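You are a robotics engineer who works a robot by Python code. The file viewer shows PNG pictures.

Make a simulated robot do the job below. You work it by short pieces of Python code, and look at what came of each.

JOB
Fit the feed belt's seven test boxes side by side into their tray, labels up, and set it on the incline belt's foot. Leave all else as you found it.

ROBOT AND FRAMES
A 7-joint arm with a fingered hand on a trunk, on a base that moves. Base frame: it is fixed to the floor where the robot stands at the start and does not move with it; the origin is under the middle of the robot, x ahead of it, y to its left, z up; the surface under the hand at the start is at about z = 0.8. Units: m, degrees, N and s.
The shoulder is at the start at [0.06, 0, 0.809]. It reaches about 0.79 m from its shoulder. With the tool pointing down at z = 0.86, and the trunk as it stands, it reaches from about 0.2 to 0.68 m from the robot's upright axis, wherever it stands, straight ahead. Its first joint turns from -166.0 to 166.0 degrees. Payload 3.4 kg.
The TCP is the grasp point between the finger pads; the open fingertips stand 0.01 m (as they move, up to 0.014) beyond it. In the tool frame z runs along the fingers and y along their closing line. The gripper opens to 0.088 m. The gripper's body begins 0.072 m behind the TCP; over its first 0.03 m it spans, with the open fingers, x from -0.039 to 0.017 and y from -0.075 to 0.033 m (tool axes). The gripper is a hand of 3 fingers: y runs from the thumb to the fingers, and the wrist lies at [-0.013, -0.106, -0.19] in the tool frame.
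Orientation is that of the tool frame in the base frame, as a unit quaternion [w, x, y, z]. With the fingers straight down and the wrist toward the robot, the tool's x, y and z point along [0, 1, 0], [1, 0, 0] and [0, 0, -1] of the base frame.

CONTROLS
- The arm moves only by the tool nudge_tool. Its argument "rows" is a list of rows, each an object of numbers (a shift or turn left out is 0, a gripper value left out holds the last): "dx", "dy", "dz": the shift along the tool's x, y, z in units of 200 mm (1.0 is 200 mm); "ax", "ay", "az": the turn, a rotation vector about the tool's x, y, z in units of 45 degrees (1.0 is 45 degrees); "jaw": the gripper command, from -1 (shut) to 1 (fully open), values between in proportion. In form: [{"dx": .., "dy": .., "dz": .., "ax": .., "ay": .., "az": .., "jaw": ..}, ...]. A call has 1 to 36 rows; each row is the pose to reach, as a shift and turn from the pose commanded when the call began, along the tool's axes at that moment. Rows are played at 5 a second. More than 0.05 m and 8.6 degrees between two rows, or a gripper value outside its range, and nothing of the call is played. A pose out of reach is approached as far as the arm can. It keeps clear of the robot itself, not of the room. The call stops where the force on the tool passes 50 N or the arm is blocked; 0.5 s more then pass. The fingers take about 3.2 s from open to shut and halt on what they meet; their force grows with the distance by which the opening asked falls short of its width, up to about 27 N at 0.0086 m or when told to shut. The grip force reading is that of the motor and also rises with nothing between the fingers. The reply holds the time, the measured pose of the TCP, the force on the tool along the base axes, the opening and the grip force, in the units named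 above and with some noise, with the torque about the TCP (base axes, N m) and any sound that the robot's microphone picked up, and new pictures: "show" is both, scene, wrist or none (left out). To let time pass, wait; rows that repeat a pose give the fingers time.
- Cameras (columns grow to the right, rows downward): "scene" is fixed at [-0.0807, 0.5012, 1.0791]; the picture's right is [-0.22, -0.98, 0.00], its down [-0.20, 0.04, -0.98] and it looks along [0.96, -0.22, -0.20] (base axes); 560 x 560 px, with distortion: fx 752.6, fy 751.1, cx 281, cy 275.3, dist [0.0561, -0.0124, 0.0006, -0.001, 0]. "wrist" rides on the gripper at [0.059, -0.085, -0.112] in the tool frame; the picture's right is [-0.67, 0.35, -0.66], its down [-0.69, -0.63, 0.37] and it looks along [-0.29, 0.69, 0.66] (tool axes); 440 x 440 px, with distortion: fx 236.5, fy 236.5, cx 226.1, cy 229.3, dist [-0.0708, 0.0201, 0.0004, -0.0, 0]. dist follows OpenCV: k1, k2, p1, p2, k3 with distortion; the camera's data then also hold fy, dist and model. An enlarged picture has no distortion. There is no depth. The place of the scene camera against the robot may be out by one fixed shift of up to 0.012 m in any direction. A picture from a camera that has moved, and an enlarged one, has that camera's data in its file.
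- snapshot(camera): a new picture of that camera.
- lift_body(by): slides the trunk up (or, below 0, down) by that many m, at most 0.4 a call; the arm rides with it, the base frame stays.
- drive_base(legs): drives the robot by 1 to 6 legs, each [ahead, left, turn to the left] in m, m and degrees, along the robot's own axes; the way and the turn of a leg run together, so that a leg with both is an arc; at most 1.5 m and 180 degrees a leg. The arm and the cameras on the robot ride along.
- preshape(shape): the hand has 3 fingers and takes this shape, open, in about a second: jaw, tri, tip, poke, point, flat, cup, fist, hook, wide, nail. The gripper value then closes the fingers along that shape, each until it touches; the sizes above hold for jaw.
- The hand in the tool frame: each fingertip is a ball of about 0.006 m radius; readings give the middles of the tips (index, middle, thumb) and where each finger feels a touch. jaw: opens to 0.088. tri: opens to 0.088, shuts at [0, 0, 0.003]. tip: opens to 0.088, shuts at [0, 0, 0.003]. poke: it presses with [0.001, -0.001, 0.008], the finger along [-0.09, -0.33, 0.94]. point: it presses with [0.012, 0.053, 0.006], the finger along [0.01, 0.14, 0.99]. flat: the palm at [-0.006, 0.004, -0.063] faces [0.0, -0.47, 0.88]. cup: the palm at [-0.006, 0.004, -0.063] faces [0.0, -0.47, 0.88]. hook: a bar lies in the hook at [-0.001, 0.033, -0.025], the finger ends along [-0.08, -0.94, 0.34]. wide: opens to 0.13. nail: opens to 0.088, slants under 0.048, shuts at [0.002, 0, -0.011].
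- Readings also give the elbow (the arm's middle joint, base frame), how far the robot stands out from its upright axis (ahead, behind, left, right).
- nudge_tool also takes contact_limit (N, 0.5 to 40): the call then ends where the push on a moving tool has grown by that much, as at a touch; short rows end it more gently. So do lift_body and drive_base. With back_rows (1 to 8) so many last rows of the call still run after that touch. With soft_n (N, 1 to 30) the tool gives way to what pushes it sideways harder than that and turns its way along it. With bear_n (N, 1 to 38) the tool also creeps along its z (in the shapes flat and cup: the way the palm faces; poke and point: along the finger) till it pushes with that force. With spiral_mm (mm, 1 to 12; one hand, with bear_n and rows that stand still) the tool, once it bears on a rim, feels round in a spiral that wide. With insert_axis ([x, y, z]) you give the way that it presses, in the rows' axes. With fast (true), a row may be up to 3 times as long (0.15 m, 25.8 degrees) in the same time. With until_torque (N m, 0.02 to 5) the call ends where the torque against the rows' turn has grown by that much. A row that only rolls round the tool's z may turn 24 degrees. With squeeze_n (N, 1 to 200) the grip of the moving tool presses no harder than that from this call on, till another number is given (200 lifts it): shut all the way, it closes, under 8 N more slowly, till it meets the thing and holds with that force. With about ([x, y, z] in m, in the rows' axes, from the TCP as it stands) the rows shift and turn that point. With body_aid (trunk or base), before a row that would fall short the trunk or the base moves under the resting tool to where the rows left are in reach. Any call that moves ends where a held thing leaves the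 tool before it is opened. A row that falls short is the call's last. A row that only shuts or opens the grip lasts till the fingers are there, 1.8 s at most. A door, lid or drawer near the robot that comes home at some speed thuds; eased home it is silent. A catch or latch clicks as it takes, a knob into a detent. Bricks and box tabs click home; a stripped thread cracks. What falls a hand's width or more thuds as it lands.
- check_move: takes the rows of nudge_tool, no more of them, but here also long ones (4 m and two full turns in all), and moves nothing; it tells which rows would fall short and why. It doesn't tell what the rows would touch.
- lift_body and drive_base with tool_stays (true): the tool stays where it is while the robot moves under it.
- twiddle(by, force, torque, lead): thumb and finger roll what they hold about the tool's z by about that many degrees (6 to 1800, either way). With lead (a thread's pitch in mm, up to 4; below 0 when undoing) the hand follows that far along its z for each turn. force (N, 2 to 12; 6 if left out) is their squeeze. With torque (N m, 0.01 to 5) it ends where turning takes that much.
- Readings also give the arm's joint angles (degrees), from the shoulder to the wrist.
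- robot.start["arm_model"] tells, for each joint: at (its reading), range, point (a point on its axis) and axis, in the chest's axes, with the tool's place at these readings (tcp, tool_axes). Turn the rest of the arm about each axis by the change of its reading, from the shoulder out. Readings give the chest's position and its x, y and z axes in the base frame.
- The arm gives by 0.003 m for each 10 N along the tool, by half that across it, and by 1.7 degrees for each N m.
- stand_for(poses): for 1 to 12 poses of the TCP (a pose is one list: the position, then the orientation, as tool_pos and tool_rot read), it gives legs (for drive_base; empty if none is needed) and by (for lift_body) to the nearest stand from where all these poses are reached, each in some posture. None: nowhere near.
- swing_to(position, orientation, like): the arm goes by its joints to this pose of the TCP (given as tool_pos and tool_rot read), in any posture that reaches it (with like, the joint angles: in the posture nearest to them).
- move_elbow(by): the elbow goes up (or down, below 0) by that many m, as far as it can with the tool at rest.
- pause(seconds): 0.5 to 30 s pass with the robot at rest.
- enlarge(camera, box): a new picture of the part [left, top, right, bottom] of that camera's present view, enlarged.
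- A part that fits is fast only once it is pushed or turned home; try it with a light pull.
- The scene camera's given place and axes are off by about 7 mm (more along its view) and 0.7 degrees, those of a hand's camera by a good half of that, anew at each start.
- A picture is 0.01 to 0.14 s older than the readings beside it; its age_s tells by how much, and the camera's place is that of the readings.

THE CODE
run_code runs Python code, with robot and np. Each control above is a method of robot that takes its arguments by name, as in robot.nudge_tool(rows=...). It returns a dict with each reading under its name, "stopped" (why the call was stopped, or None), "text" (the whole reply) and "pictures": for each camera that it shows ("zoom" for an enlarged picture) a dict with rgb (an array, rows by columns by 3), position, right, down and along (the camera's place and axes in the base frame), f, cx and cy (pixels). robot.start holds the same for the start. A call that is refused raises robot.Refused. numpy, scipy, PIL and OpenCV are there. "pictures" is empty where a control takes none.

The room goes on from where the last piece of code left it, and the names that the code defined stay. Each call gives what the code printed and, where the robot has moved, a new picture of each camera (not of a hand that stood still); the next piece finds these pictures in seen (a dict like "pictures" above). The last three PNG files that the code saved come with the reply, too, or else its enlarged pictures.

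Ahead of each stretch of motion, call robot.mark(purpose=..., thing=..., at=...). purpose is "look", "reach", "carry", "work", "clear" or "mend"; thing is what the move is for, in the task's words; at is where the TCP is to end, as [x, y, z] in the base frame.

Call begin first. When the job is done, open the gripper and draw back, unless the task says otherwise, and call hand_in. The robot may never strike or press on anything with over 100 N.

Request:
begin()

```text
The code runs in /workdir/runs/start0.
clock: 0.0
tool_pos: [0.4105, 0.2186, 0.9606]
tool_rot: [0.0, 0.707, 0.707, 0.0]
ft_force: [0.5, -0.2, 0.4]
torque: [-0.02, 0.0, -0.01]
grip_width: 0.0874
grasp_force: 0.0
shape: jaw
fingertips: [[0.0057, 0.0491, 0.0023], [-0.0094, 0.0497, 0.0027], [-0.0005, -0.0501, 0.0015]]
joint angles: [-12.7, -4.1, 25.5, 85.4, -21.8, 69.4, 41.1]
elbow: [0.0676, 0.0191, 1.0697]
trunk travel left (down, up): [-0.282, 0.308]
robot x, y, heading: [-0.0023, -0.0014, -0.3]
stands out: [0.474, 0.245, 0.297, 0.236]
chest position: [-0.0014, 0.0009, 0.8088]
chest axes: [[1.0, 0.0, 0.0006], [0.0, 1.0, -0.0008], [-0.0006, 0.0008, 1.0]]
at 0 s; pictures: scene, wrist
```

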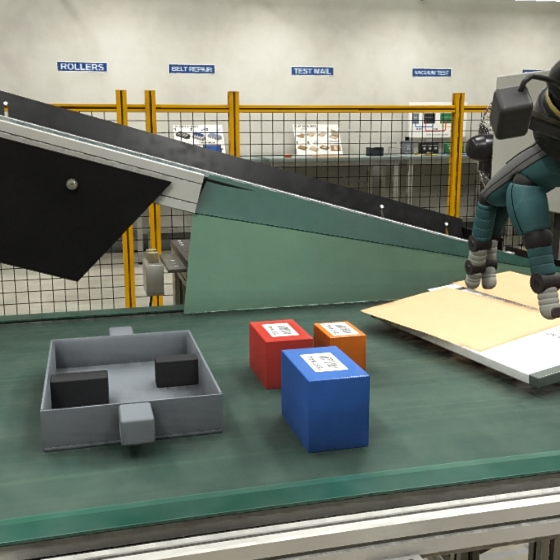

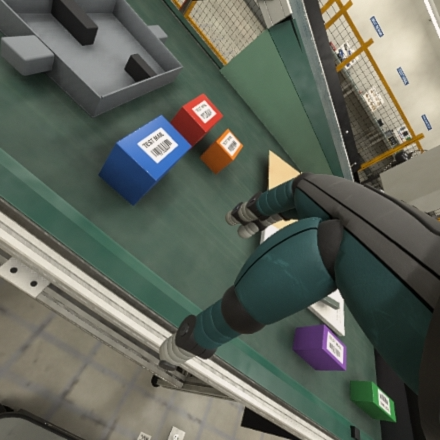

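```python
import json
from PIL import Image
s=robot.start
for k,v in s.items():
    if k not in ('pictures','text'): print(k,v)
for c,p in s['pictures'].items():
    print(c,{k:v for k,v in p.items() if k!='rgb'})
def save(p,name,scale=1):
    im=Image.fromarray(np.asarray(p['rgb']).astype('uint8'))
    if scale!=1: im=im.resize((int(im.width*scale),int(im.height*scale)),Image.LANCZOS)
    im.save(name)
save(s['pictures']['scene'],'scene0.png',2)
save(s['pictures']['wrist'],'wrist0.png',2.5)
```

```text
stopped None
clock 0.0
tool_pos [0.4105, 0.2186, 0.9606]
tool_rot [0.0, 0.707, 0.707, 0.0]
ft_force [0.5, -0.2, 0.4]
torque [-0.02, 0.0, -0.01]
grip_width 0.0874
grasp_force 0.0
shape jaw
fingertips [[0.0057, 0.0491, 0.0023], [-0.0094, 0.0497, 0.0027], [-0.0005, -0.0501, 0.0015]]
joint angles [-12.7, -4.1, 25.5, 85.4, -21.8, 69.4, 41.1]
elbow [0.0676, 0.0191, 1.0697]
trunk travel left (down, up) [-0.282, 0.308]
robot x, y, heading [-0.0023, -0.0014, -0.3]
stands out [0.474, 0.245, 0.297, 0.236]
chest position [-0.0014, 0.0009, 0.8088]
chest axes [[1.0, 0.0, 0.0006], [0.0, 1.0, -0.0008], [-0.0006, 0.0008, 1.0]]
arm_model {'at': [-12.74, -4.05, 25.49, 85.38, -21.79, 69.42, 41.08], 'range': [[-164.0, 164.0], [-84.0, 118.0], [-147.0, 147.0], [2.0, 147.0], [-164.0, 164.0], [-115.0, 115.0], [-172.0, 172.0]], 'point': [[0.0604, -0.0005, -0.1532], [0.0605, -0.0007, 0.0003], [0.0551, -0.002, 0.0782], [0.0695, 0.0162, 0.2622], [0.142, 0.0751, 0.3104], [0.3058, 0.205, 0.3409], [0.3479, 0.205, 0.2849]], 'axis': [[-0.0006, 0.0008, -1.0], [-0.2205, 0.9754, 0.0009], [-0.0684, -0.0164, 0.9975], [-0.6178, 0.7857, -0.0294], [0.7753, 0.615, 0.144], [-0.525, 0.7542, -0.3945], [0.6014, 0.0007, -0.799]], 'slides': [False, False, False, False, False, False, False], 'tcp': [0.4116, 0.2178, 0.151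], 'tool_axes': [[0.0, 1.0, 0.0008], [1.0, 0.0, -0.0006], [-0.0006, 0.0008, -1.0]]}
scene {'position': array([-0.0807,  0.5012,  1.0791]), 'right': array([-0.2198, -0.9756,  0.    ]), 'down': array([-0.1982,  0.0446, -0.9791]), 'along': array([ 0.9552, -0.2152, -0.2032]), 'f': 752.6, 'cx': 281.0, 'cy': 275.3, 'fy': 751.1, 'dist': array([ 0.0561, -0.0124,  0.0006, -0.001 ,  0.    ]), 'model': 'radial', 'age_s': 0.107}
wrist {'position': array([0.3252, 0.2781, 1.0734]), 'right': array([ 0.3479, -0.6707,  0.655 ]), 'down': array([-0.6295, -0.6849, -0.3669]), 'along': array([ 0.6947, -0.2847, -0.6605]), 'f': 236.5, 'cx': 226.1, 'cy': 229.3, 'fy': 236.5, 'dist': array([-0.0708,  0.0201,  0.0004, -0.    ,  0.    ]), 'model': 'radial', 'age_s': 0.09}
at 0 s; pictures: scene0.png, wrist0.png
```

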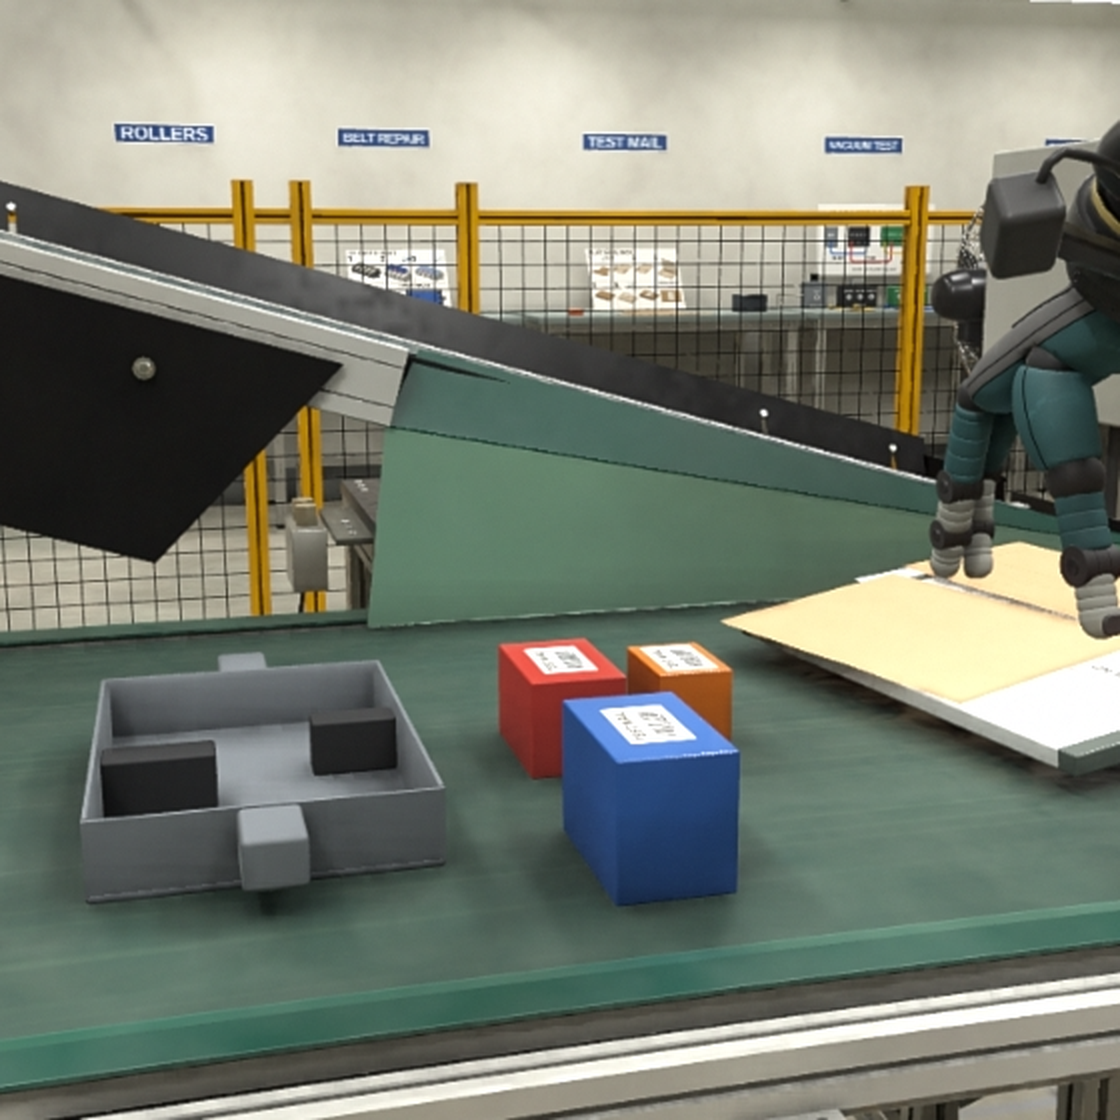

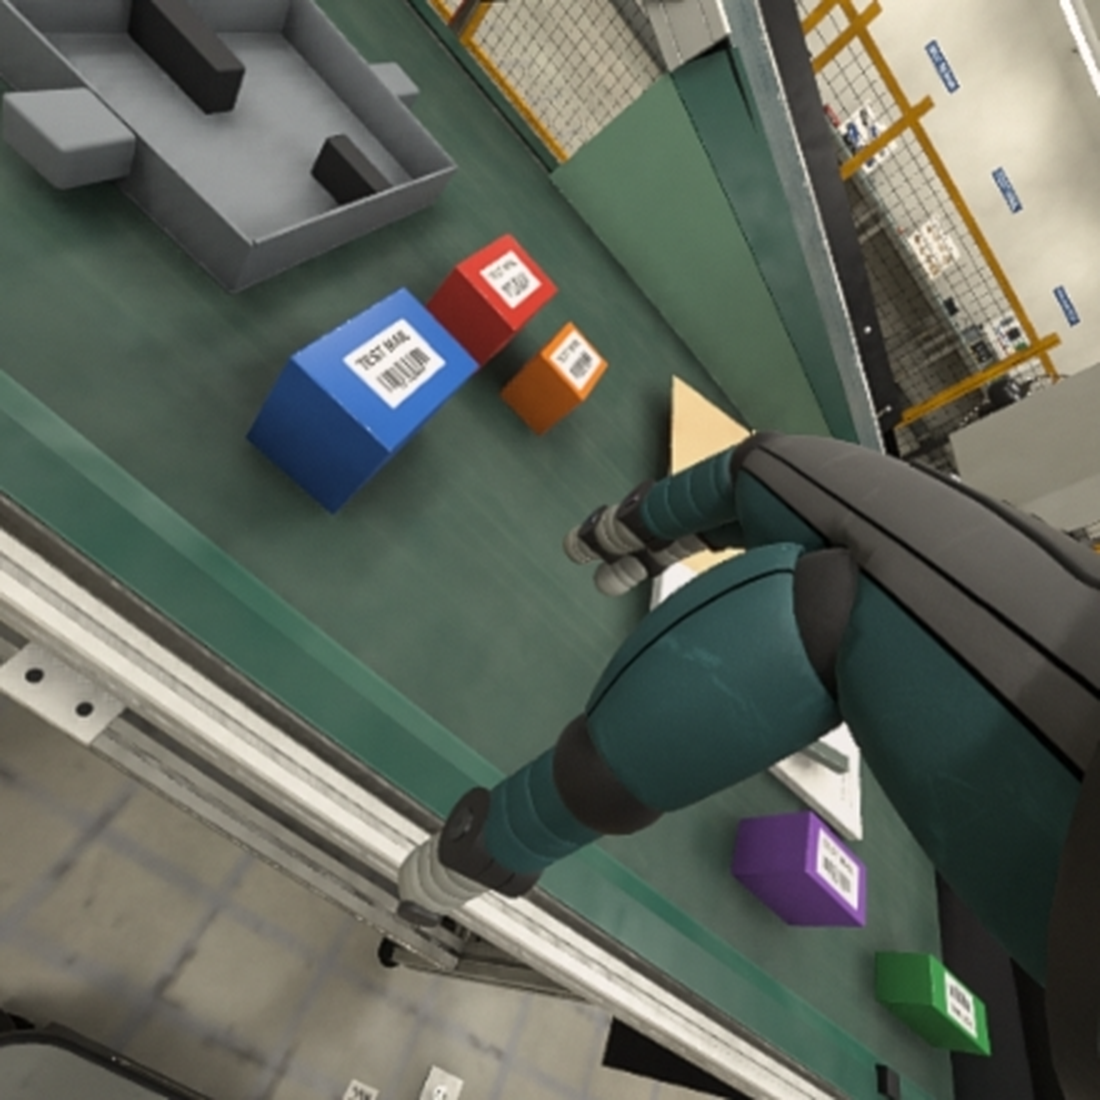

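```python
import cv2
Z={}
def zoom(cam,box,name):
    r=robot.enlarge(camera=cam,box=box)
    p=r['pictures']['zoom']; Z[name]=p
    save(p,name+'.png')
    print(name,np.asarray(p['rgb']).shape,{k:v for k,v in p.items() if k!='rgb'})
    return p
zoom('scene',[20,290,250,520],'s_tray')
zoom('scene',[230,300,400,470],'s_boxes')
zoom('scene',[340,200,560,420],'s_right')
```

```text
s_tray (560, 560, 3) {'position': array([-0.0807,  0.5012,  1.0791]), 'right': array([-0.2198, -0.9756,  0.    ]), 'down': array([-0.1982,  0.0446, -0.9791]), 'along': array([ 0.9552, -0.2152, -0.2032]), 'f': 1840.2, 'cx': 634.1, 'cy': -35.7, 'age_s': 0.107}
s_boxes (560, 560, 3) {'position': array([-0.0807,  0.5012,  1.0791]), 'right': array([-0.2198, -0.9756,  0.    ]), 'down': array([-0.1982,  0.0446, -0.9791]), 'along': array([ 0.9552, -0.2152, -0.2032]), 'f': 2481.3, 'cx': 167.9, 'cy': -81.0, 'age_s': 0.107}
s_right (560, 560, 3) {'position': array([-0.0807,  0.5012,  1.0791]), 'right': array([-0.2198, -0.9756,  0.    ]), 'down': array([-0.1982,  0.0446, -0.9791]), 'along': array([ 0.9552, -0.2152, -0.2032]), 'f': 1915.7, 'cx': -147.9, 'cy': 191.8, 'age_s': 0.107}
at 0 s; pictures: s_tray.png, s_boxes.png, s_right.png
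```

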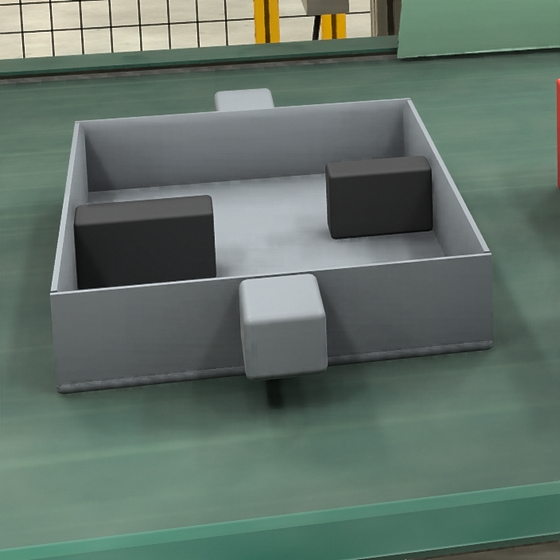

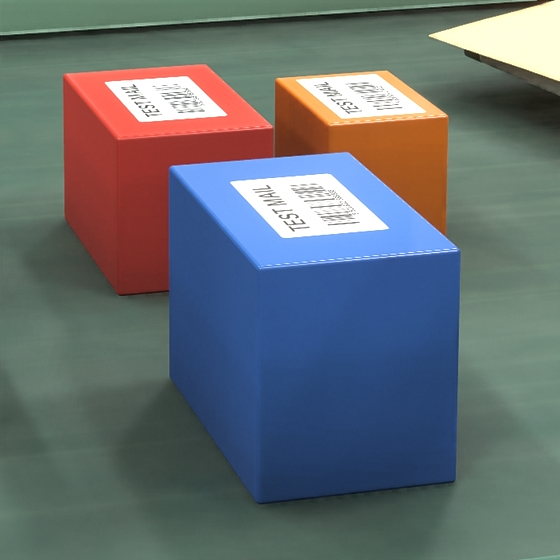

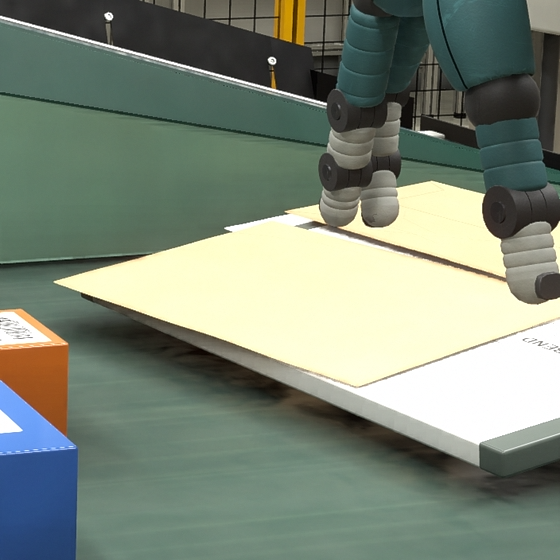

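```python
zoom('wrist',[0,0,200,200],'w_tray')
zoom('wrist',[90,70,260,240],'w_boxes')
zoom('wrist',[260,260,440,440],'w_right')
```

```text
w_tray (440, 440, 3) {'position': array([0.3252, 0.2781, 1.0734]), 'right': array([ 0.3479, -0.6707,  0.655 ]), 'down': array([-0.6295, -0.6849, -0.3669]), 'along': array([ 0.6947, -0.2847, -0.6605]), 'f': 484.1, 'cx': 493.1, 'cy': 500.1, 'age_s': 0.09}
w_boxes (440, 440, 3) {'position': array([0.3252, 0.2781, 1.0734]), 'right': array([ 0.3479, -0.6707,  0.655 ]), 'down': array([-0.6295, -0.6849, -0.3669]), 'along': array([ 0.6947, -0.2847, -0.6605]), 'f': 584.4, 'cx': 353.1, 'cy': 413.0, 'age_s': 0.09}
w_right (440, 440, 3) {'position': array([0.3252, 0.2781, 1.0734]), 'right': array([ 0.3479, -0.6707,  0.655 ]), 'down': array([-0.6295, -0.6849, -0.3669]), 'along': array([ 0.6947, -0.2847, -0.6605]), 'f': 536.5, 'cx': -77.3, 'cy': -69.4, 'age_s': 0.09}
at 0 s; pictures: w_tray.png, w_boxes.png, w_right.png
```

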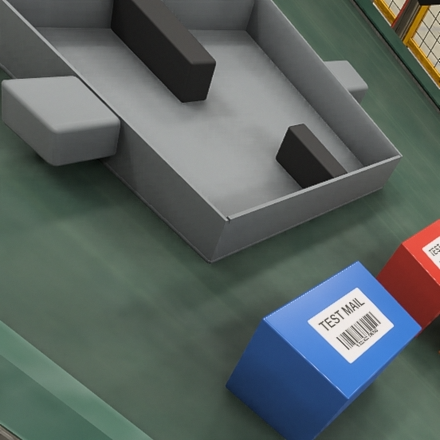

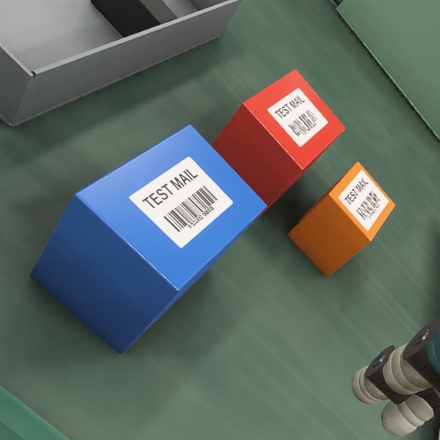

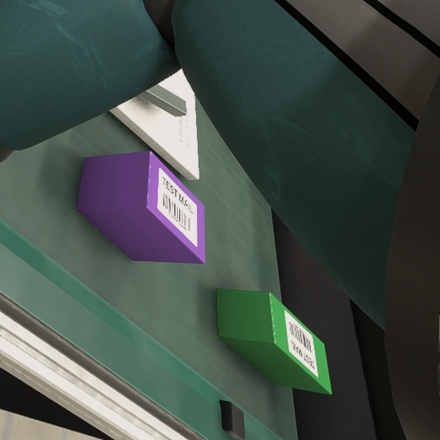

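```python
from scipy.spatial.transform import Rotation as Rot
from scipy.optimize import least_squares
np.set_printoptions(precision=4,suppress=True,linewidth=160)
def ray(p,u,v):
    fx=p['f']; fy=p.get('fy',fx) or fx
    if p.get('dist') is not None:
        K=np.array([[fx,0,p['cx']],[0,fy,p['cy']],[0,0,1]])
        x,y=cv2.undistortPoints(np.array([[[u,v]]],float),K,np.array(p['dist'],float))[0,0]
    else:
        x=(u-p['cx'])/fx; y=(v-p['cy'])/fy
    d=np.array(p['along'])+x*np.array(p['right'])+y*np.array(p['down'])
    return np.array(p['position'],float),d/np.linalg.norm(d)
def proj(p,X):
    X=np.atleast_2d(X)-np.array(p['position'])
    z=X@np.array(p['along']); x=X@np.array(p['right'])/z; y=X@np.array(p['down'])/z
    fx=p['f']; fy=p.get('fy',fx) or fx
    if p.get('dist') is not None:
        k1,k2,p1,p2,k3=p['dist']; r2=x*x+y*y; k=1+k1*r2+k2*r2*r2+k3*r2**3
        x,y=x*k+2*p1*x*y+p2*(r2+2*x*x), y*k+p1*(r2+2*y*y)+2*p2*x*y
    return np.stack([fx*x+p['cx'],fy*y+p['cy']],1)
def onz(p,u,v,z):
    o,d=ray(p,u,v); return o+d*(z-o[2])/d[2]
def tri(*obs):
    A=np.zeros((3,3)); b=np.zeros(3); R=[ray(*o) for o in obs]
    for o,d in R:
        M=np.eye(3)-np.outer(d,d); A+=M; b+=M@o
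    X=np.linalg.solve(A,b)
    return X,[round(float(np.linalg.norm(np.cross(X-o,d))),4) for o,d in R]
sb,wb,st,wt=Z['s_boxes'],Z['w_boxes'],Z['s_tray'],Z['w_tray']
for n,a,b in [('bFL',(169,167),(191,125)),('bFR',(348,153),(267,205)),('bNR',(460,250),(178,291)),('bNL',(260,268),(77,194)),('bNLb',(259,503),(30,276)),('bNRb',(455,481),(120,354)),
 ('rFL',(64,74),(297,69)),('rFR',(206,65),(345,127)),('rNR',(273,127),(302,170)),('rNL',(117,140),(244,103)),
 ('oFL',(275,78),(358,161)),('oFR',(387,71),(395,205)),('oNR',(448,117),(370,241)),('oNL',(329,125),(329,193))]:
    print(n,*tri((sb,*a),(wb,*b)))
for n,a,b in [('tNR',(491,253),(227,221)),('tFR',(410,98),(402,156)),('tNRb',(493,348),(211,262))]:
    print(n,*tri((st,*a),(wt,*b)))
```

```text
bFL [0.6077 0.3496 0.8622] [0.0056, 0.0056]
bFR [0.6122 0.2936 0.8609] [0.0057, 0.0057]
bNR [0.5179 0.2906 0.8607] [0.0046, 0.0046]
bNL [0.5143 0.3466 0.8624] [0.0052, 0.0052]
bNLb [0.5135 0.3467 0.7965] [0.0049, 0.0049]
bNRb [0.517  0.2908 0.7947] [0.0045, 0.0045]
rFL [0.7639 0.3528 0.8509] [0.007, 0.007]
rFR [0.7658 0.3008 0.8504] [0.0071, 0.0071]
rNR [0.6841 0.2974 0.849 ] [0.0058, 0.0058]
rNL [0.6817 0.3504 0.8496] [0.0064, 0.0064]
oFL [0.7593 0.2766 0.845 ] [0.0065, 0.0065]
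oFR [0.7658 0.2323 0.8426] [0.0062, 0.0062]
oNR [0.7034 0.2302 0.8419] [0.0057, 0.0057]
oNL [0.6984 0.2744 0.8443] [0.0063, 0.0063]
tNR [0.5729 0.4128 0.8362] [0.0056, 0.0056]
tFR [0.7981 0.4199 0.8366] [0.0071, 0.0071]
tNRb [0.5748 0.4134 0.7978] [0.0066, 0.0066]
at 0 s; pictures: none, as the robot has not moved
```

```python
wr=Z['w_right']; S0=s['pictures']['scene']; W0=s['pictures']['wrist']
for n,uv in [('p1',(84,158)),('p2',(77,208)),('p3',(133,261)),('g1',(218,289)),('g2',(217,336)),('g3',(277,385))]:
    print(n,onz(wr,*uv,0.8))
for n,uv in [('binder corner',(199,179)),('belt end',(271,208)),('belt end',(297,438))]:
    print(n,onz(wr,*uv,0.8))
for n,uv in [('skirt L',(184,314)),('skirt R',(380,301)),('binder near',(535,392)),('far edge',(0,323)),('near rail',(0,521)),('near rail',(559,452))]:
    print(n,onz(S0,*uv,0.8))
print(tri((S0,206,175),(W0,291,20)))
print(tri((S0,184,314),(W0,221,70)))
print(tri((S0,361,311),(W0,269,150)))
zoom('wrist',[240,0,440,200],'w_far')
zoom('wrist',[300,340,400,440],'w_green')
zoom('scene',[420,180,560,320],'s_foot')
```

```text
p1 [ 0.5604 -0.0649  0.8   ]
p2 [ 0.5191 -0.0655  0.8   ]
p3 [ 0.5177 -0.1428  0.8   ]
g1 [ 0.5588 -0.2794  0.8   ]
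g2 [ 0.5189 -0.275   0.8   ]
g3 [ 0.5238 -0.3856  0.8   ]
binder corner [ 0.6482 -0.2471  0.8   ]
belt end [ 0.708 -0.413  0.8  ]
belt end [ 0.4951 -0.4174  0.8   ]
skirt L [0.9906 0.405  0.8   ]
skirt R [1.0037 0.098  0.8   ]
binder near [0.5898 0.0793 0.8   ]
far edge [0.9988 0.6579 0.8   ]
near rail [0.4421 0.5863 0.8   ]
near rail [0.4556 0.1375 0.8   ]
(array([1.0507, 0.3617, 1.0013]), [0.0041, 0.0041])
(array([1.0354, 0.405 , 0.798 ]), [0.0101, 0.0101])
(array([0.9093, 0.1672, 0.817 ]), [0.0076, 0.0076])
w_far (440, 440, 3) {'position': array([0.3252, 0.2781, 1.0734]), 'right': array([ 0.3479, -0.6707,  0.655 ]), 'down': array([-0.6295, -0.6849, -0.3669]), 'along': array([ 0.6947, -0.2847, -0.6605]), 'f': 483.0, 'cx': -27.2, 'cy': 499.8, 'age_s': 0.09}
w_green (440, 440, 3) {'position': array([0.3252, 0.2781, 1.0734]), 'right': array([ 0.3479, -0.6707,  0.655 ]), 'down': array([-0.6295, -0.6849, -0.3669]), 'along': array([ 0.6947, -0.2847, -0.6605]), 'f': 937.5, 'cx': -296.5, 'cy': -448.2, 'age_s': 0.09}
s_foot (560, 560, 3) {'position': array([-0.0807,  0.5012,  1.0791]), 'right': array([-0.2198, -0.9756,  0.    ]), 'down': array([-0.1982,  0.0446, -0.9791]), 'along': array([ 0.9552, -0.2152, -0.2032]), 'f': 3009.8, 'cx': -551.8, 'cy': 381.2, 'age_s': 0.107}
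at 0 s; pictures: w_far.png, w_green.png, s_foot.png
```

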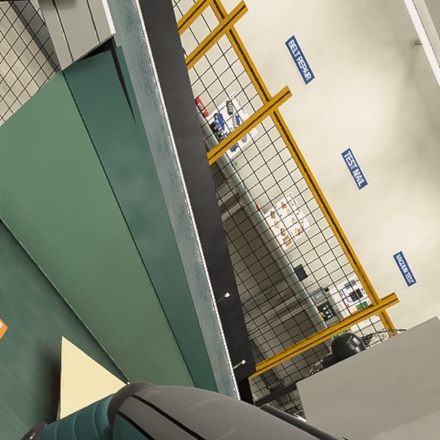

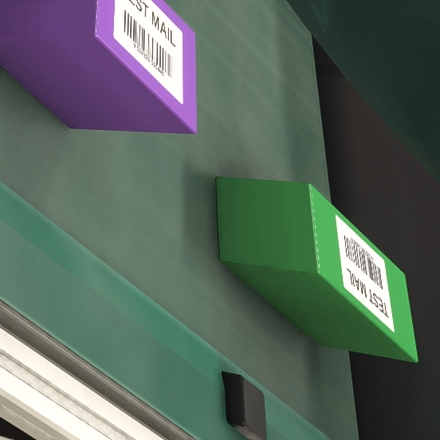

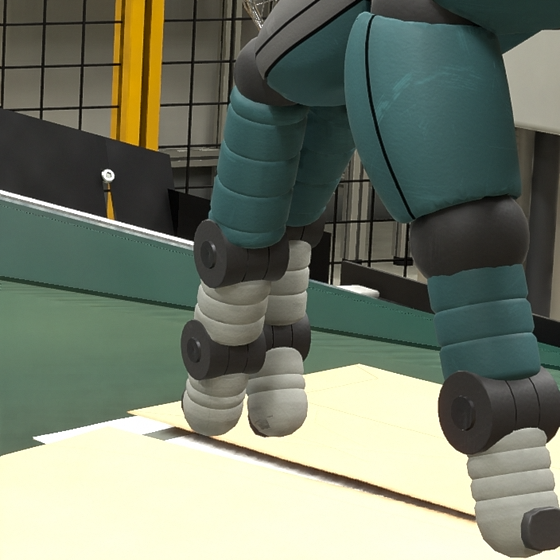

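```python
def q2R(q): return Rot.from_quat([q[1],q[2],q[3],q[0]])
def R2q(R):
    q=R.as_quat(); return [float(q[3]),float(q[0]),float(q[1]),float(q[2])]
R0=Rot.from_matrix(np.array([[0,1,0],[1,0,0],[0,0,-1]]).T)
def Rdown(yaw=0,pitch=0,roll=0):
    # yaw about world z; pitch about tool x; roll about tool y
    return Rot.from_euler('z',yaw,degrees=True)*R0*Rot.from_euler('x',pitch,degrees=True)*Rot.from_euler('y',roll,degrees=True)
def brief(r):
    for k in ['stopped','clock','tool_pos','tool_rot','ft_force','torque','grip_width','grasp_force','joint angles','elbow','robot x, y, heading','chest position','stands out']:
        if k in r: print(k,r[k],end='; ')
    print()
robot.mark(purpose='look',thing='test boxes on the feed belt',at=[0.41,0.22,1.16])
r=robot.lift_body(by=0.2); print(r['text'])
last=r
```

```text
clock: 2.9
tool_pos: [0.411, 0.2193, 1.1589]
tool_rot: [0.0, 0.707, 0.707, -0.001]
ft_force: [-0.6, 0.4, -0.4]
torque: [0.01, 0.0, -0.01]
grip_width: 0.0876
grasp_force: 0.1
shape: jaw
fingertips: [[0.0057, 0.0491, 0.0023], [-0.0094, 0.0497, 0.0027], [-0.0005, -0.0501, 0.0015]]
joint angles: [-13.6, -4.1, 24.6, 85.7, -21.9, 69.2, 41.2]
elbow: [0.0707, 0.0197, 1.2739]
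trunk travel left (down, up): [-0.482, 0.108]
robot x, y, heading: [-0.0023, -0.0014, -0.3]
stands out: [0.475, 0.245, 0.297, 0.236]
chest position: [-0.0011, 0.0007, 1.0086]
chest axes: [[1.0, 0.0, 0.0006], [0.0, 1.0, -0.0008], [-0.0006, 0.0008, 1.0]]
at 3 s; pictures: scene, wrist
```

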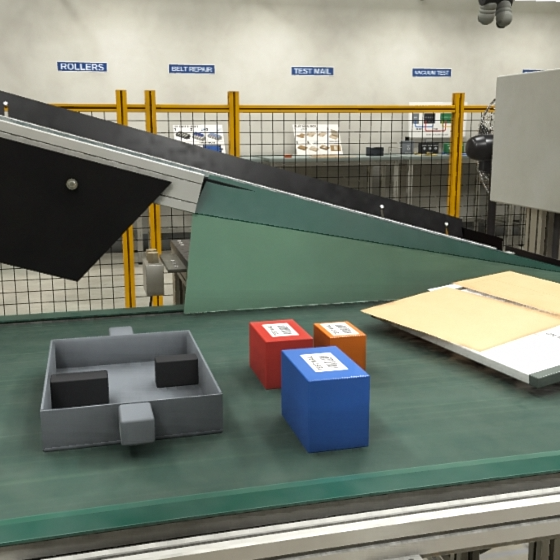

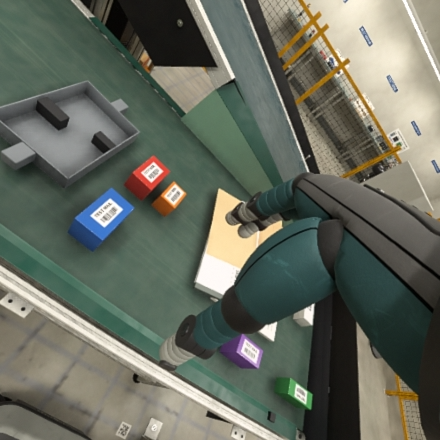

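```python
W1=seen['wrist']; S1=seen['scene']
def zoom(cam,box,name,scale=2,verbose=False):
    r=robot.enlarge(camera=cam,box=[int(b) for b in box])
    p=r['pictures']['zoom']; p['tool_pos']=np.array(r.get('tool_pos',last['tool_pos'])); p['tool_rot']=np.array(r.get('tool_rot',last['tool_rot'])); p['cam']=cam
    Z[name]=p
    save(p,name+'.png',scale)
    if verbose: print(r['text'])
    return p
zoom('wrist',[0,60,150,210],'w1_tray',verbose=True)
zoom('wrist',[60,135,195,270],'w1_boxes')
zoom('wrist',[200,285,345,430],'w1_right')
print({k:v for k,v in Z['w1_right'].items() if k!='rgb'})
```

```text
2.67 times; it has an f, cx and cy of its own
{'position': array([0.3261, 0.2786, 1.2709]), 'right': array([ 0.3471, -0.6689,  0.6574]), 'down': array([-0.63  , -0.6856, -0.3648]), 'along': array([ 0.6946, -0.2875, -0.6594]), 'f': 668.2, 'cx': 81.0, 'cy': -158.2, 'age_s': 0.105, 'tool_pos': array([0.411 , 0.2193, 1.1589]), 'tool_rot': array([ 0.   ,  0.707,  0.707, -0.001]), 'cam': 'wrist'}
at 3 s; pictures: w1_tray.png, w1_boxes.png, w1_right.png
```

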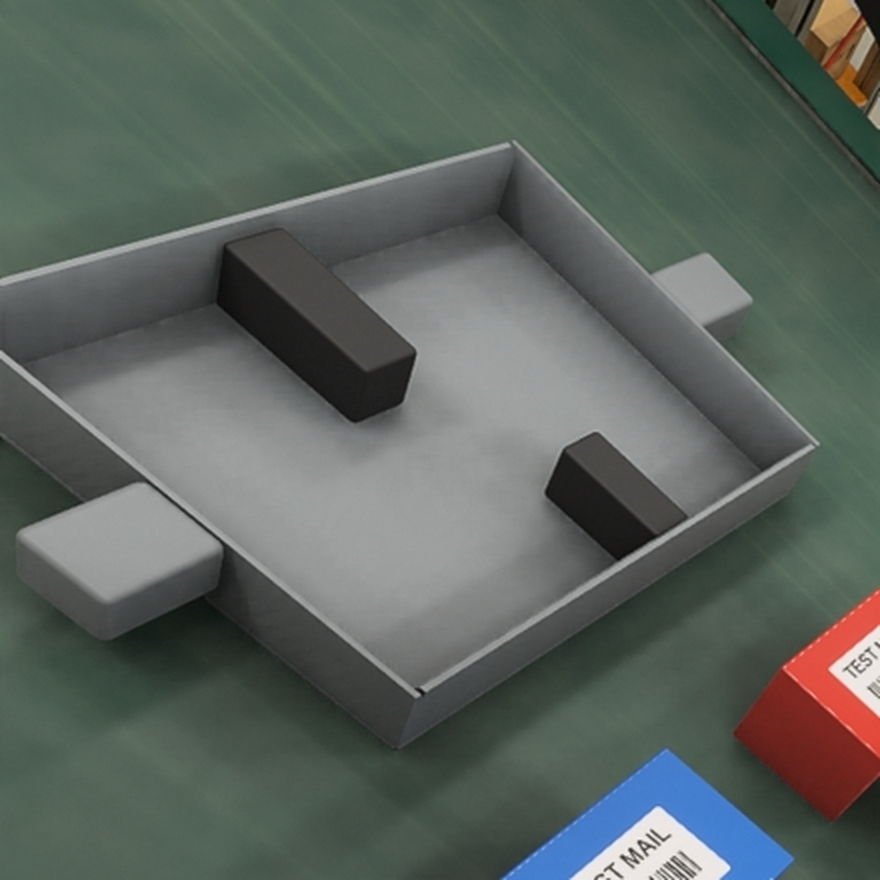

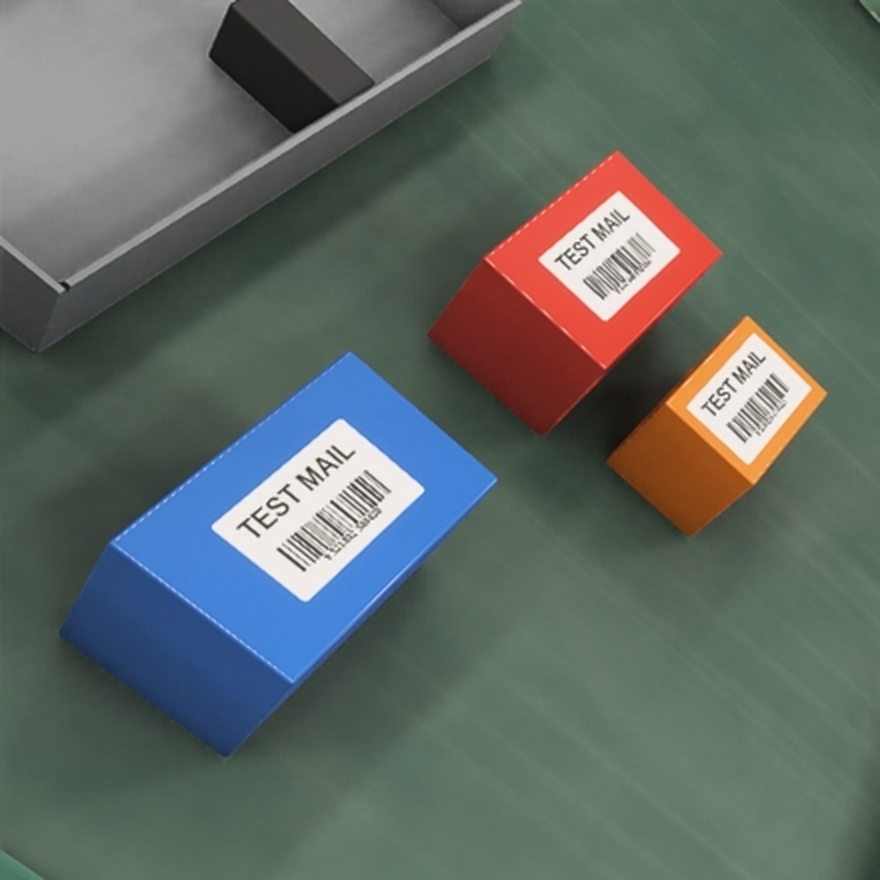

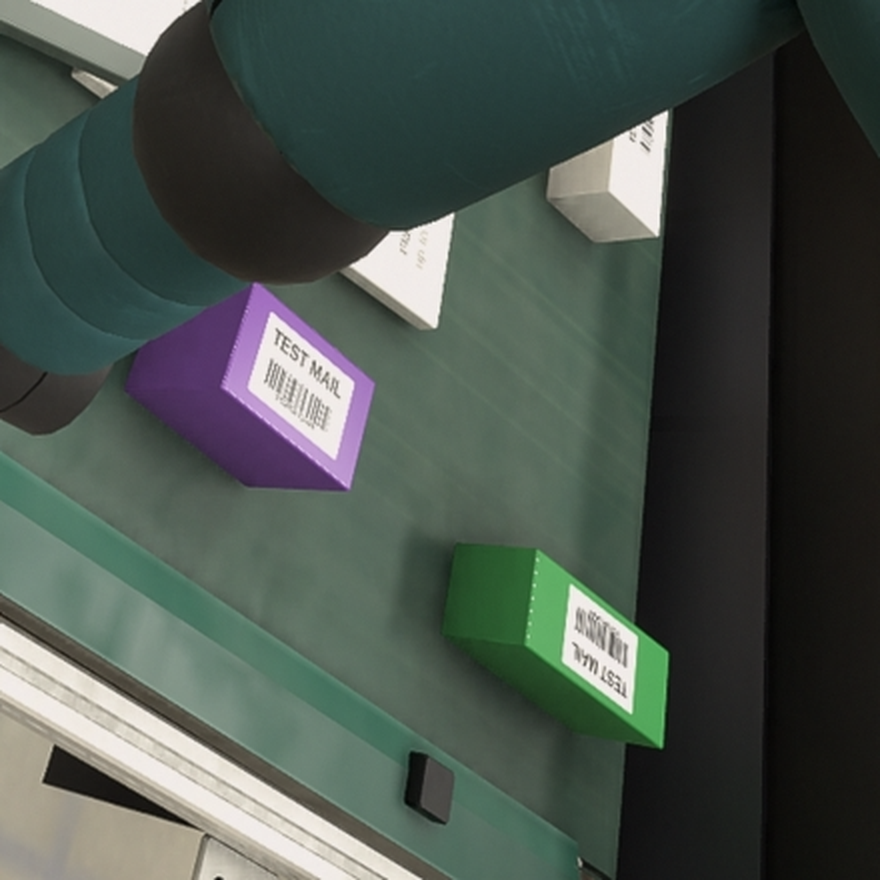

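```python
from scipy.spatial.transform import Slerp
# wrist camera in the tool frame
Rt=q2R(s['tool_rot']).as_matrix()
CAM_T=Rt.T@(np.array(W0['position'])-np.array(s['tool_pos']))
CAM_R=Rt.T@np.stack([W0['right'],W0['down'],W0['along']],1)
print(CAM_T,CAM_R.T)
def wcam(P,R):
    M=R.as_matrix(); C=M@CAM_R
    return dict(position=np.array(P)+M@CAM_T,right=C[:,0],down=C[:,1],along=C[:,2],f=236.5,fy=236.5,cx=226.1,cy=229.3,dist=W0['dist'])
print('white',onz(Z['w1_right'],548/2,199/2,0.8),onz(Z['w1_right'],594/2,242/2,0.8))
def preview(P,R,pts,name):
    im=cv2.resize(np.asarray(W0['rgb']).astype('uint8'),None,fx=1.5,fy=1.5)
    c=wcam(P,R)
    for n,X in pts.items():
        u,v=proj(c,X)[0]*1.5
        cv2.circle(im,(int(u),int(v)),4,(255,255,0),-1); cv2.putText(im,n,(int(u)+5,int(v)),0,0.5,(255,255,0),1)
    Image.fromarray(im).save(name)
pts=dict(purple=[.54,-.1,.85],green=[.54,-.33,.85],white=[.78,-.32,.83],farR=[1.0,-.4,.8],farM=[1.0,-.1,.8],foot=[1.3,-.3,.85],foot2=[1.3,-.6,.8],end=[.8,-.9,.8],binder=[.75,0,.82])
preview([.46,-.36,1.12],Rdown(-30),pts,'pv1.png')
preview([.42,-.30,1.15],Rdown(-40),pts,'pv2.png')
```

```text
[ 0.0595 -0.0853 -0.1128] [[-0.6707  0.3479 -0.655 ]
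 [-0.6849 -0.6295  0.3669]
 [-0.2847  0.6947  0.6605]]
white [ 0.752  -0.2964  0.8   ] [ 0.7532 -0.3423  0.8   ]
at 3 s; pictures: pv1.png, pv2.png
```

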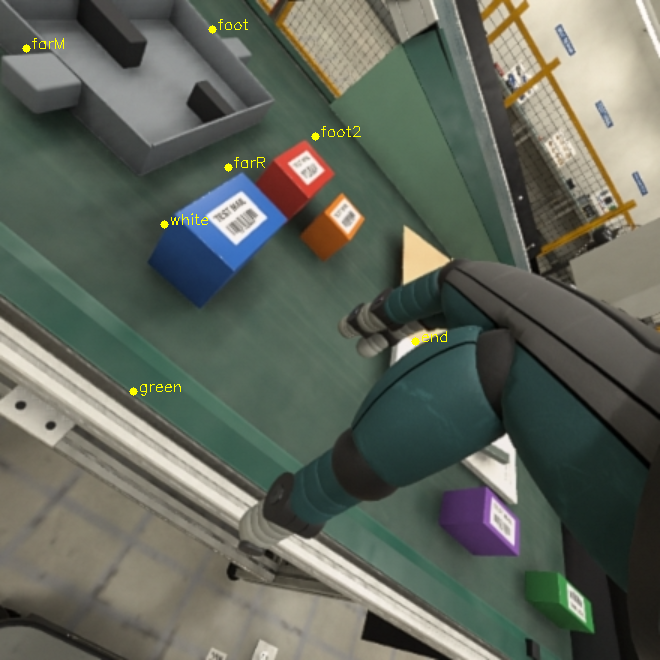

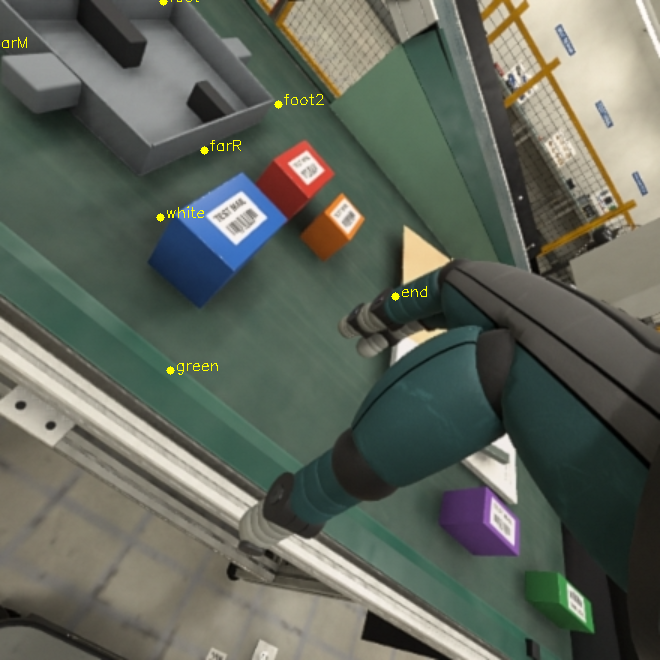

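```python
preview([.44,-.15,1.13],Rdown(-28),pts,'pv1.png')
CMD={'P':np.array(last['tool_pos']),'R':q2R(last['tool_rot'])}
def sync(r):
    CMD['P']=np.array(r['tool_pos']); CMD['R']=q2R(r['tool_rot'])
def w2jaw(w): return float(np.clip(w/0.088*2-1,-1,1))
def mkrow(P,R,jaw=None):
    d=CMD['R'].inv().apply(np.array(P)-CMD['P'])/0.2
    a=(CMD['R'].inv()*R).as_rotvec(degrees=True)/45
    row=dict(dx=float(d[0]),dy=float(d[1]),dz=float(d[2]),ax=float(a[0]),ay=float(a[1]),az=float(a[2]))
    if jaw is not None: row['jaw']=float(jaw)
    return row
def path(wps,step=0.04,astep=7.0,blend=0.04,ease=True):
    """wps: list of (P,R). Returns list of (P,R): rounded corners, eased ends."""
    Ps=[CMD['P']]+[np.array(w[0],float) for w in wps]; Rs=[CMD['R']]+[w[1] for w in wps]
    L=[max(np.linalg.norm(Ps[i+1]-Ps[i])/step,np.degrees((Rs[i].inv()*Rs[i+1]).magnitude())/astep,1e-3) for i in range(len(wps))]
    T=np.r_[0,np.cumsum(L)]; sl=Slerp(T,Rot.concatenate(Rs)); Ps=np.array(Ps)
    lin=lambda t: np.array([np.interp(t,T,Ps[:,k]) for k in range(3)])
    def at(t):
        for i in range(1,len(T)-1):
            b=min(blend/step,L[i-1]/2,L[i]/2)
            if abs(t-T[i])<b:
                u=(t-T[i]+b)/(2*b)
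                return (1-u)**2*lin(T[i]-b)+2*u*(1-u)*Ps[i]+u*u*lin(T[i]+b)
        return lin(t)
    n=1
    while True:
        w=np.ones(n)
        if ease:
            for k in range(n): w[k]=min(1,(k+1)*0.35,(n-k)*0.35)
        if w.sum()>=T[-1]: break
        n+=1
    ts=np.clip(np.cumsum(w)/w.sum()*T[-1],0,T[-1])
    return [(at(t),sl(t)) for t in ts]
def play(poses,width=None,check=False,**kw):
    global last
    rows=[mkrow(P,R,None if width is None else w2jaw(width)) for P,R in poses]
    if check:
        r=robot.check_move(rows=rows); print(r['text']); return r
    r=robot.nudge_tool(rows=rows,**kw); last=r
    P,R=poses[-1]
    err=np.linalg.norm(np.array(r['tool_pos'])-P); aerr=np.degrees((q2R(r['tool_rot']).inv()*R).magnitude())
    if r['stopped'] or err>0.006 or aerr>3 or 'soft_n' in kw or 'bear_n' in kw:
        print('!! resync err',round(err,4),round(aerr,2)); print(r['text'].split('clock')[0]); sync(r)
    else:
        CMD['P']=np.array(P); CMD['R']=R
    return r
def go(wps,width=None,step=0.04,astep=7.0,blend=0.04,check=False,ease=True,**kw):
    return play(path(wps,step,astep,blend,ease),width,check,**kw)
go([([.48,.04,1.15],Rdown(-14)),([.44,-.15,1.13],Rdown(-28))],blend=0.1,check=True)
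```

```text
every row is in reach
fingertips at the last pose, as now bent (base frame): [[0.486, -0.169, 1.129], [0.48, -0.182, 1.128], [0.396, -0.127, 1.13]]
at 3 s; pictures: scene, wrist, pv1.png
```

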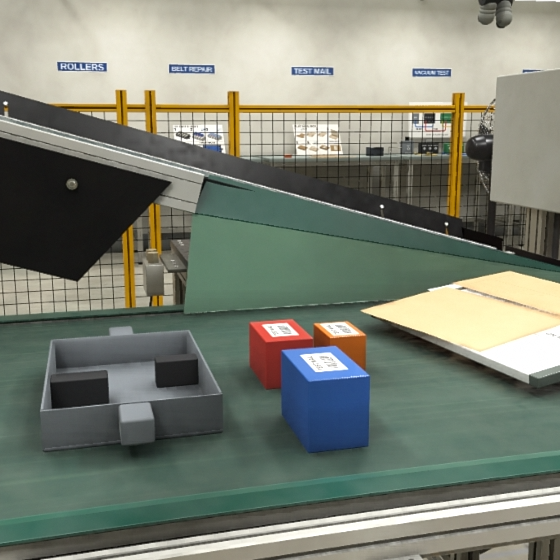

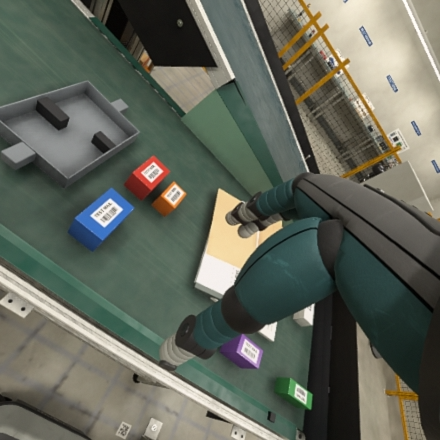

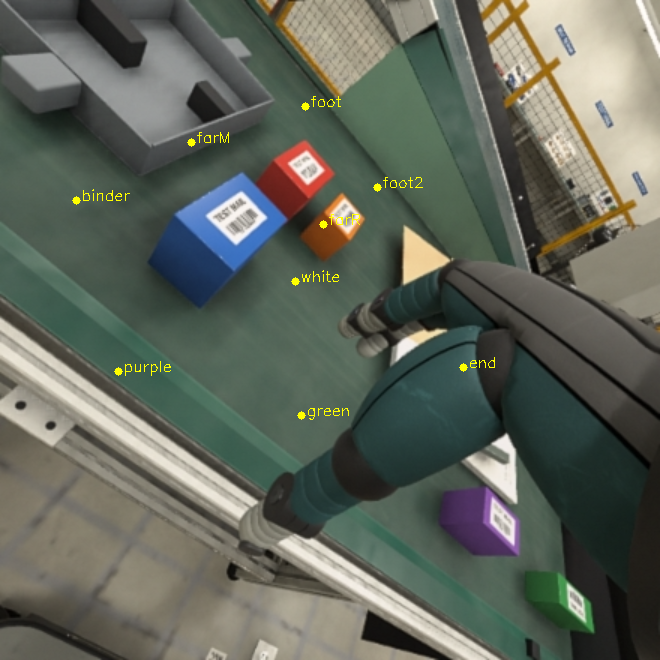

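```python
robot.mark(purpose='look',thing='remaining test boxes and the incline belt\'s foot',at=[.44,-.18,1.13])
r=go([([.48,.03,1.15],Rdown(-14)),([.44,-.18,1.13],Rdown(-28))],blend=0.1); brief(r)
```

```text
stopped None; clock 6.1; tool_pos [0.4396, -0.1802, 1.1304]; tool_rot [-0.002, 0.856, 0.516, 0.001]; ft_force [-0.5, -0.5, 0.3]; torque [0.05, -0.01, 0.01]; grip_width 0.0876; grasp_force 0.1; joint angles [11.5, -6.3, -14.1, 93.7, -3.0, 55.6, 2.9]; elbow [0.0623, -0.0079, 1.2714]; robot x, y, heading [-0.0023, -0.0014, -0.3]; chest position [-0.001, 0.0003, 1.0085]; stands out [0.495, 0.245, 0.277, 0.236];
at 6 s; pictures: scene, wrist
```

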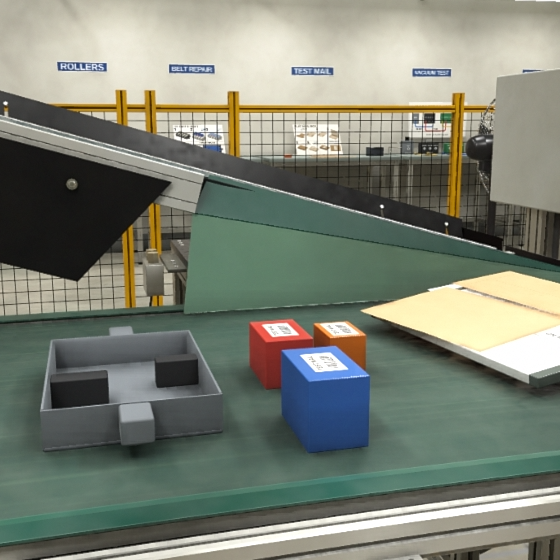

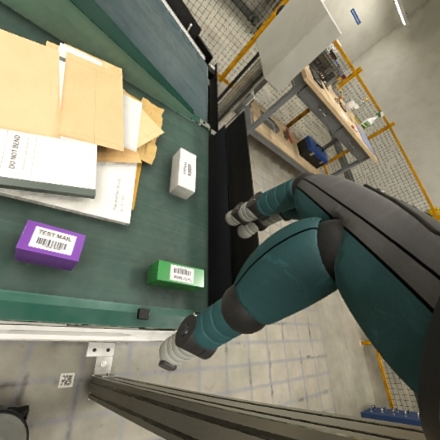

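```python
W2=seen['wrist']
zoom('wrist',[0,0,240,240],'w2_pile',2.5)
zoom('wrist',[0,130,220,350],'w2_boxes',2.5)
zoom('wrist',[110,0,330,220],'w2_foot',2.5)
```

```text
at 6 s; pictures: w2_pile.png, w2_boxes.png, w2_foot.png
```

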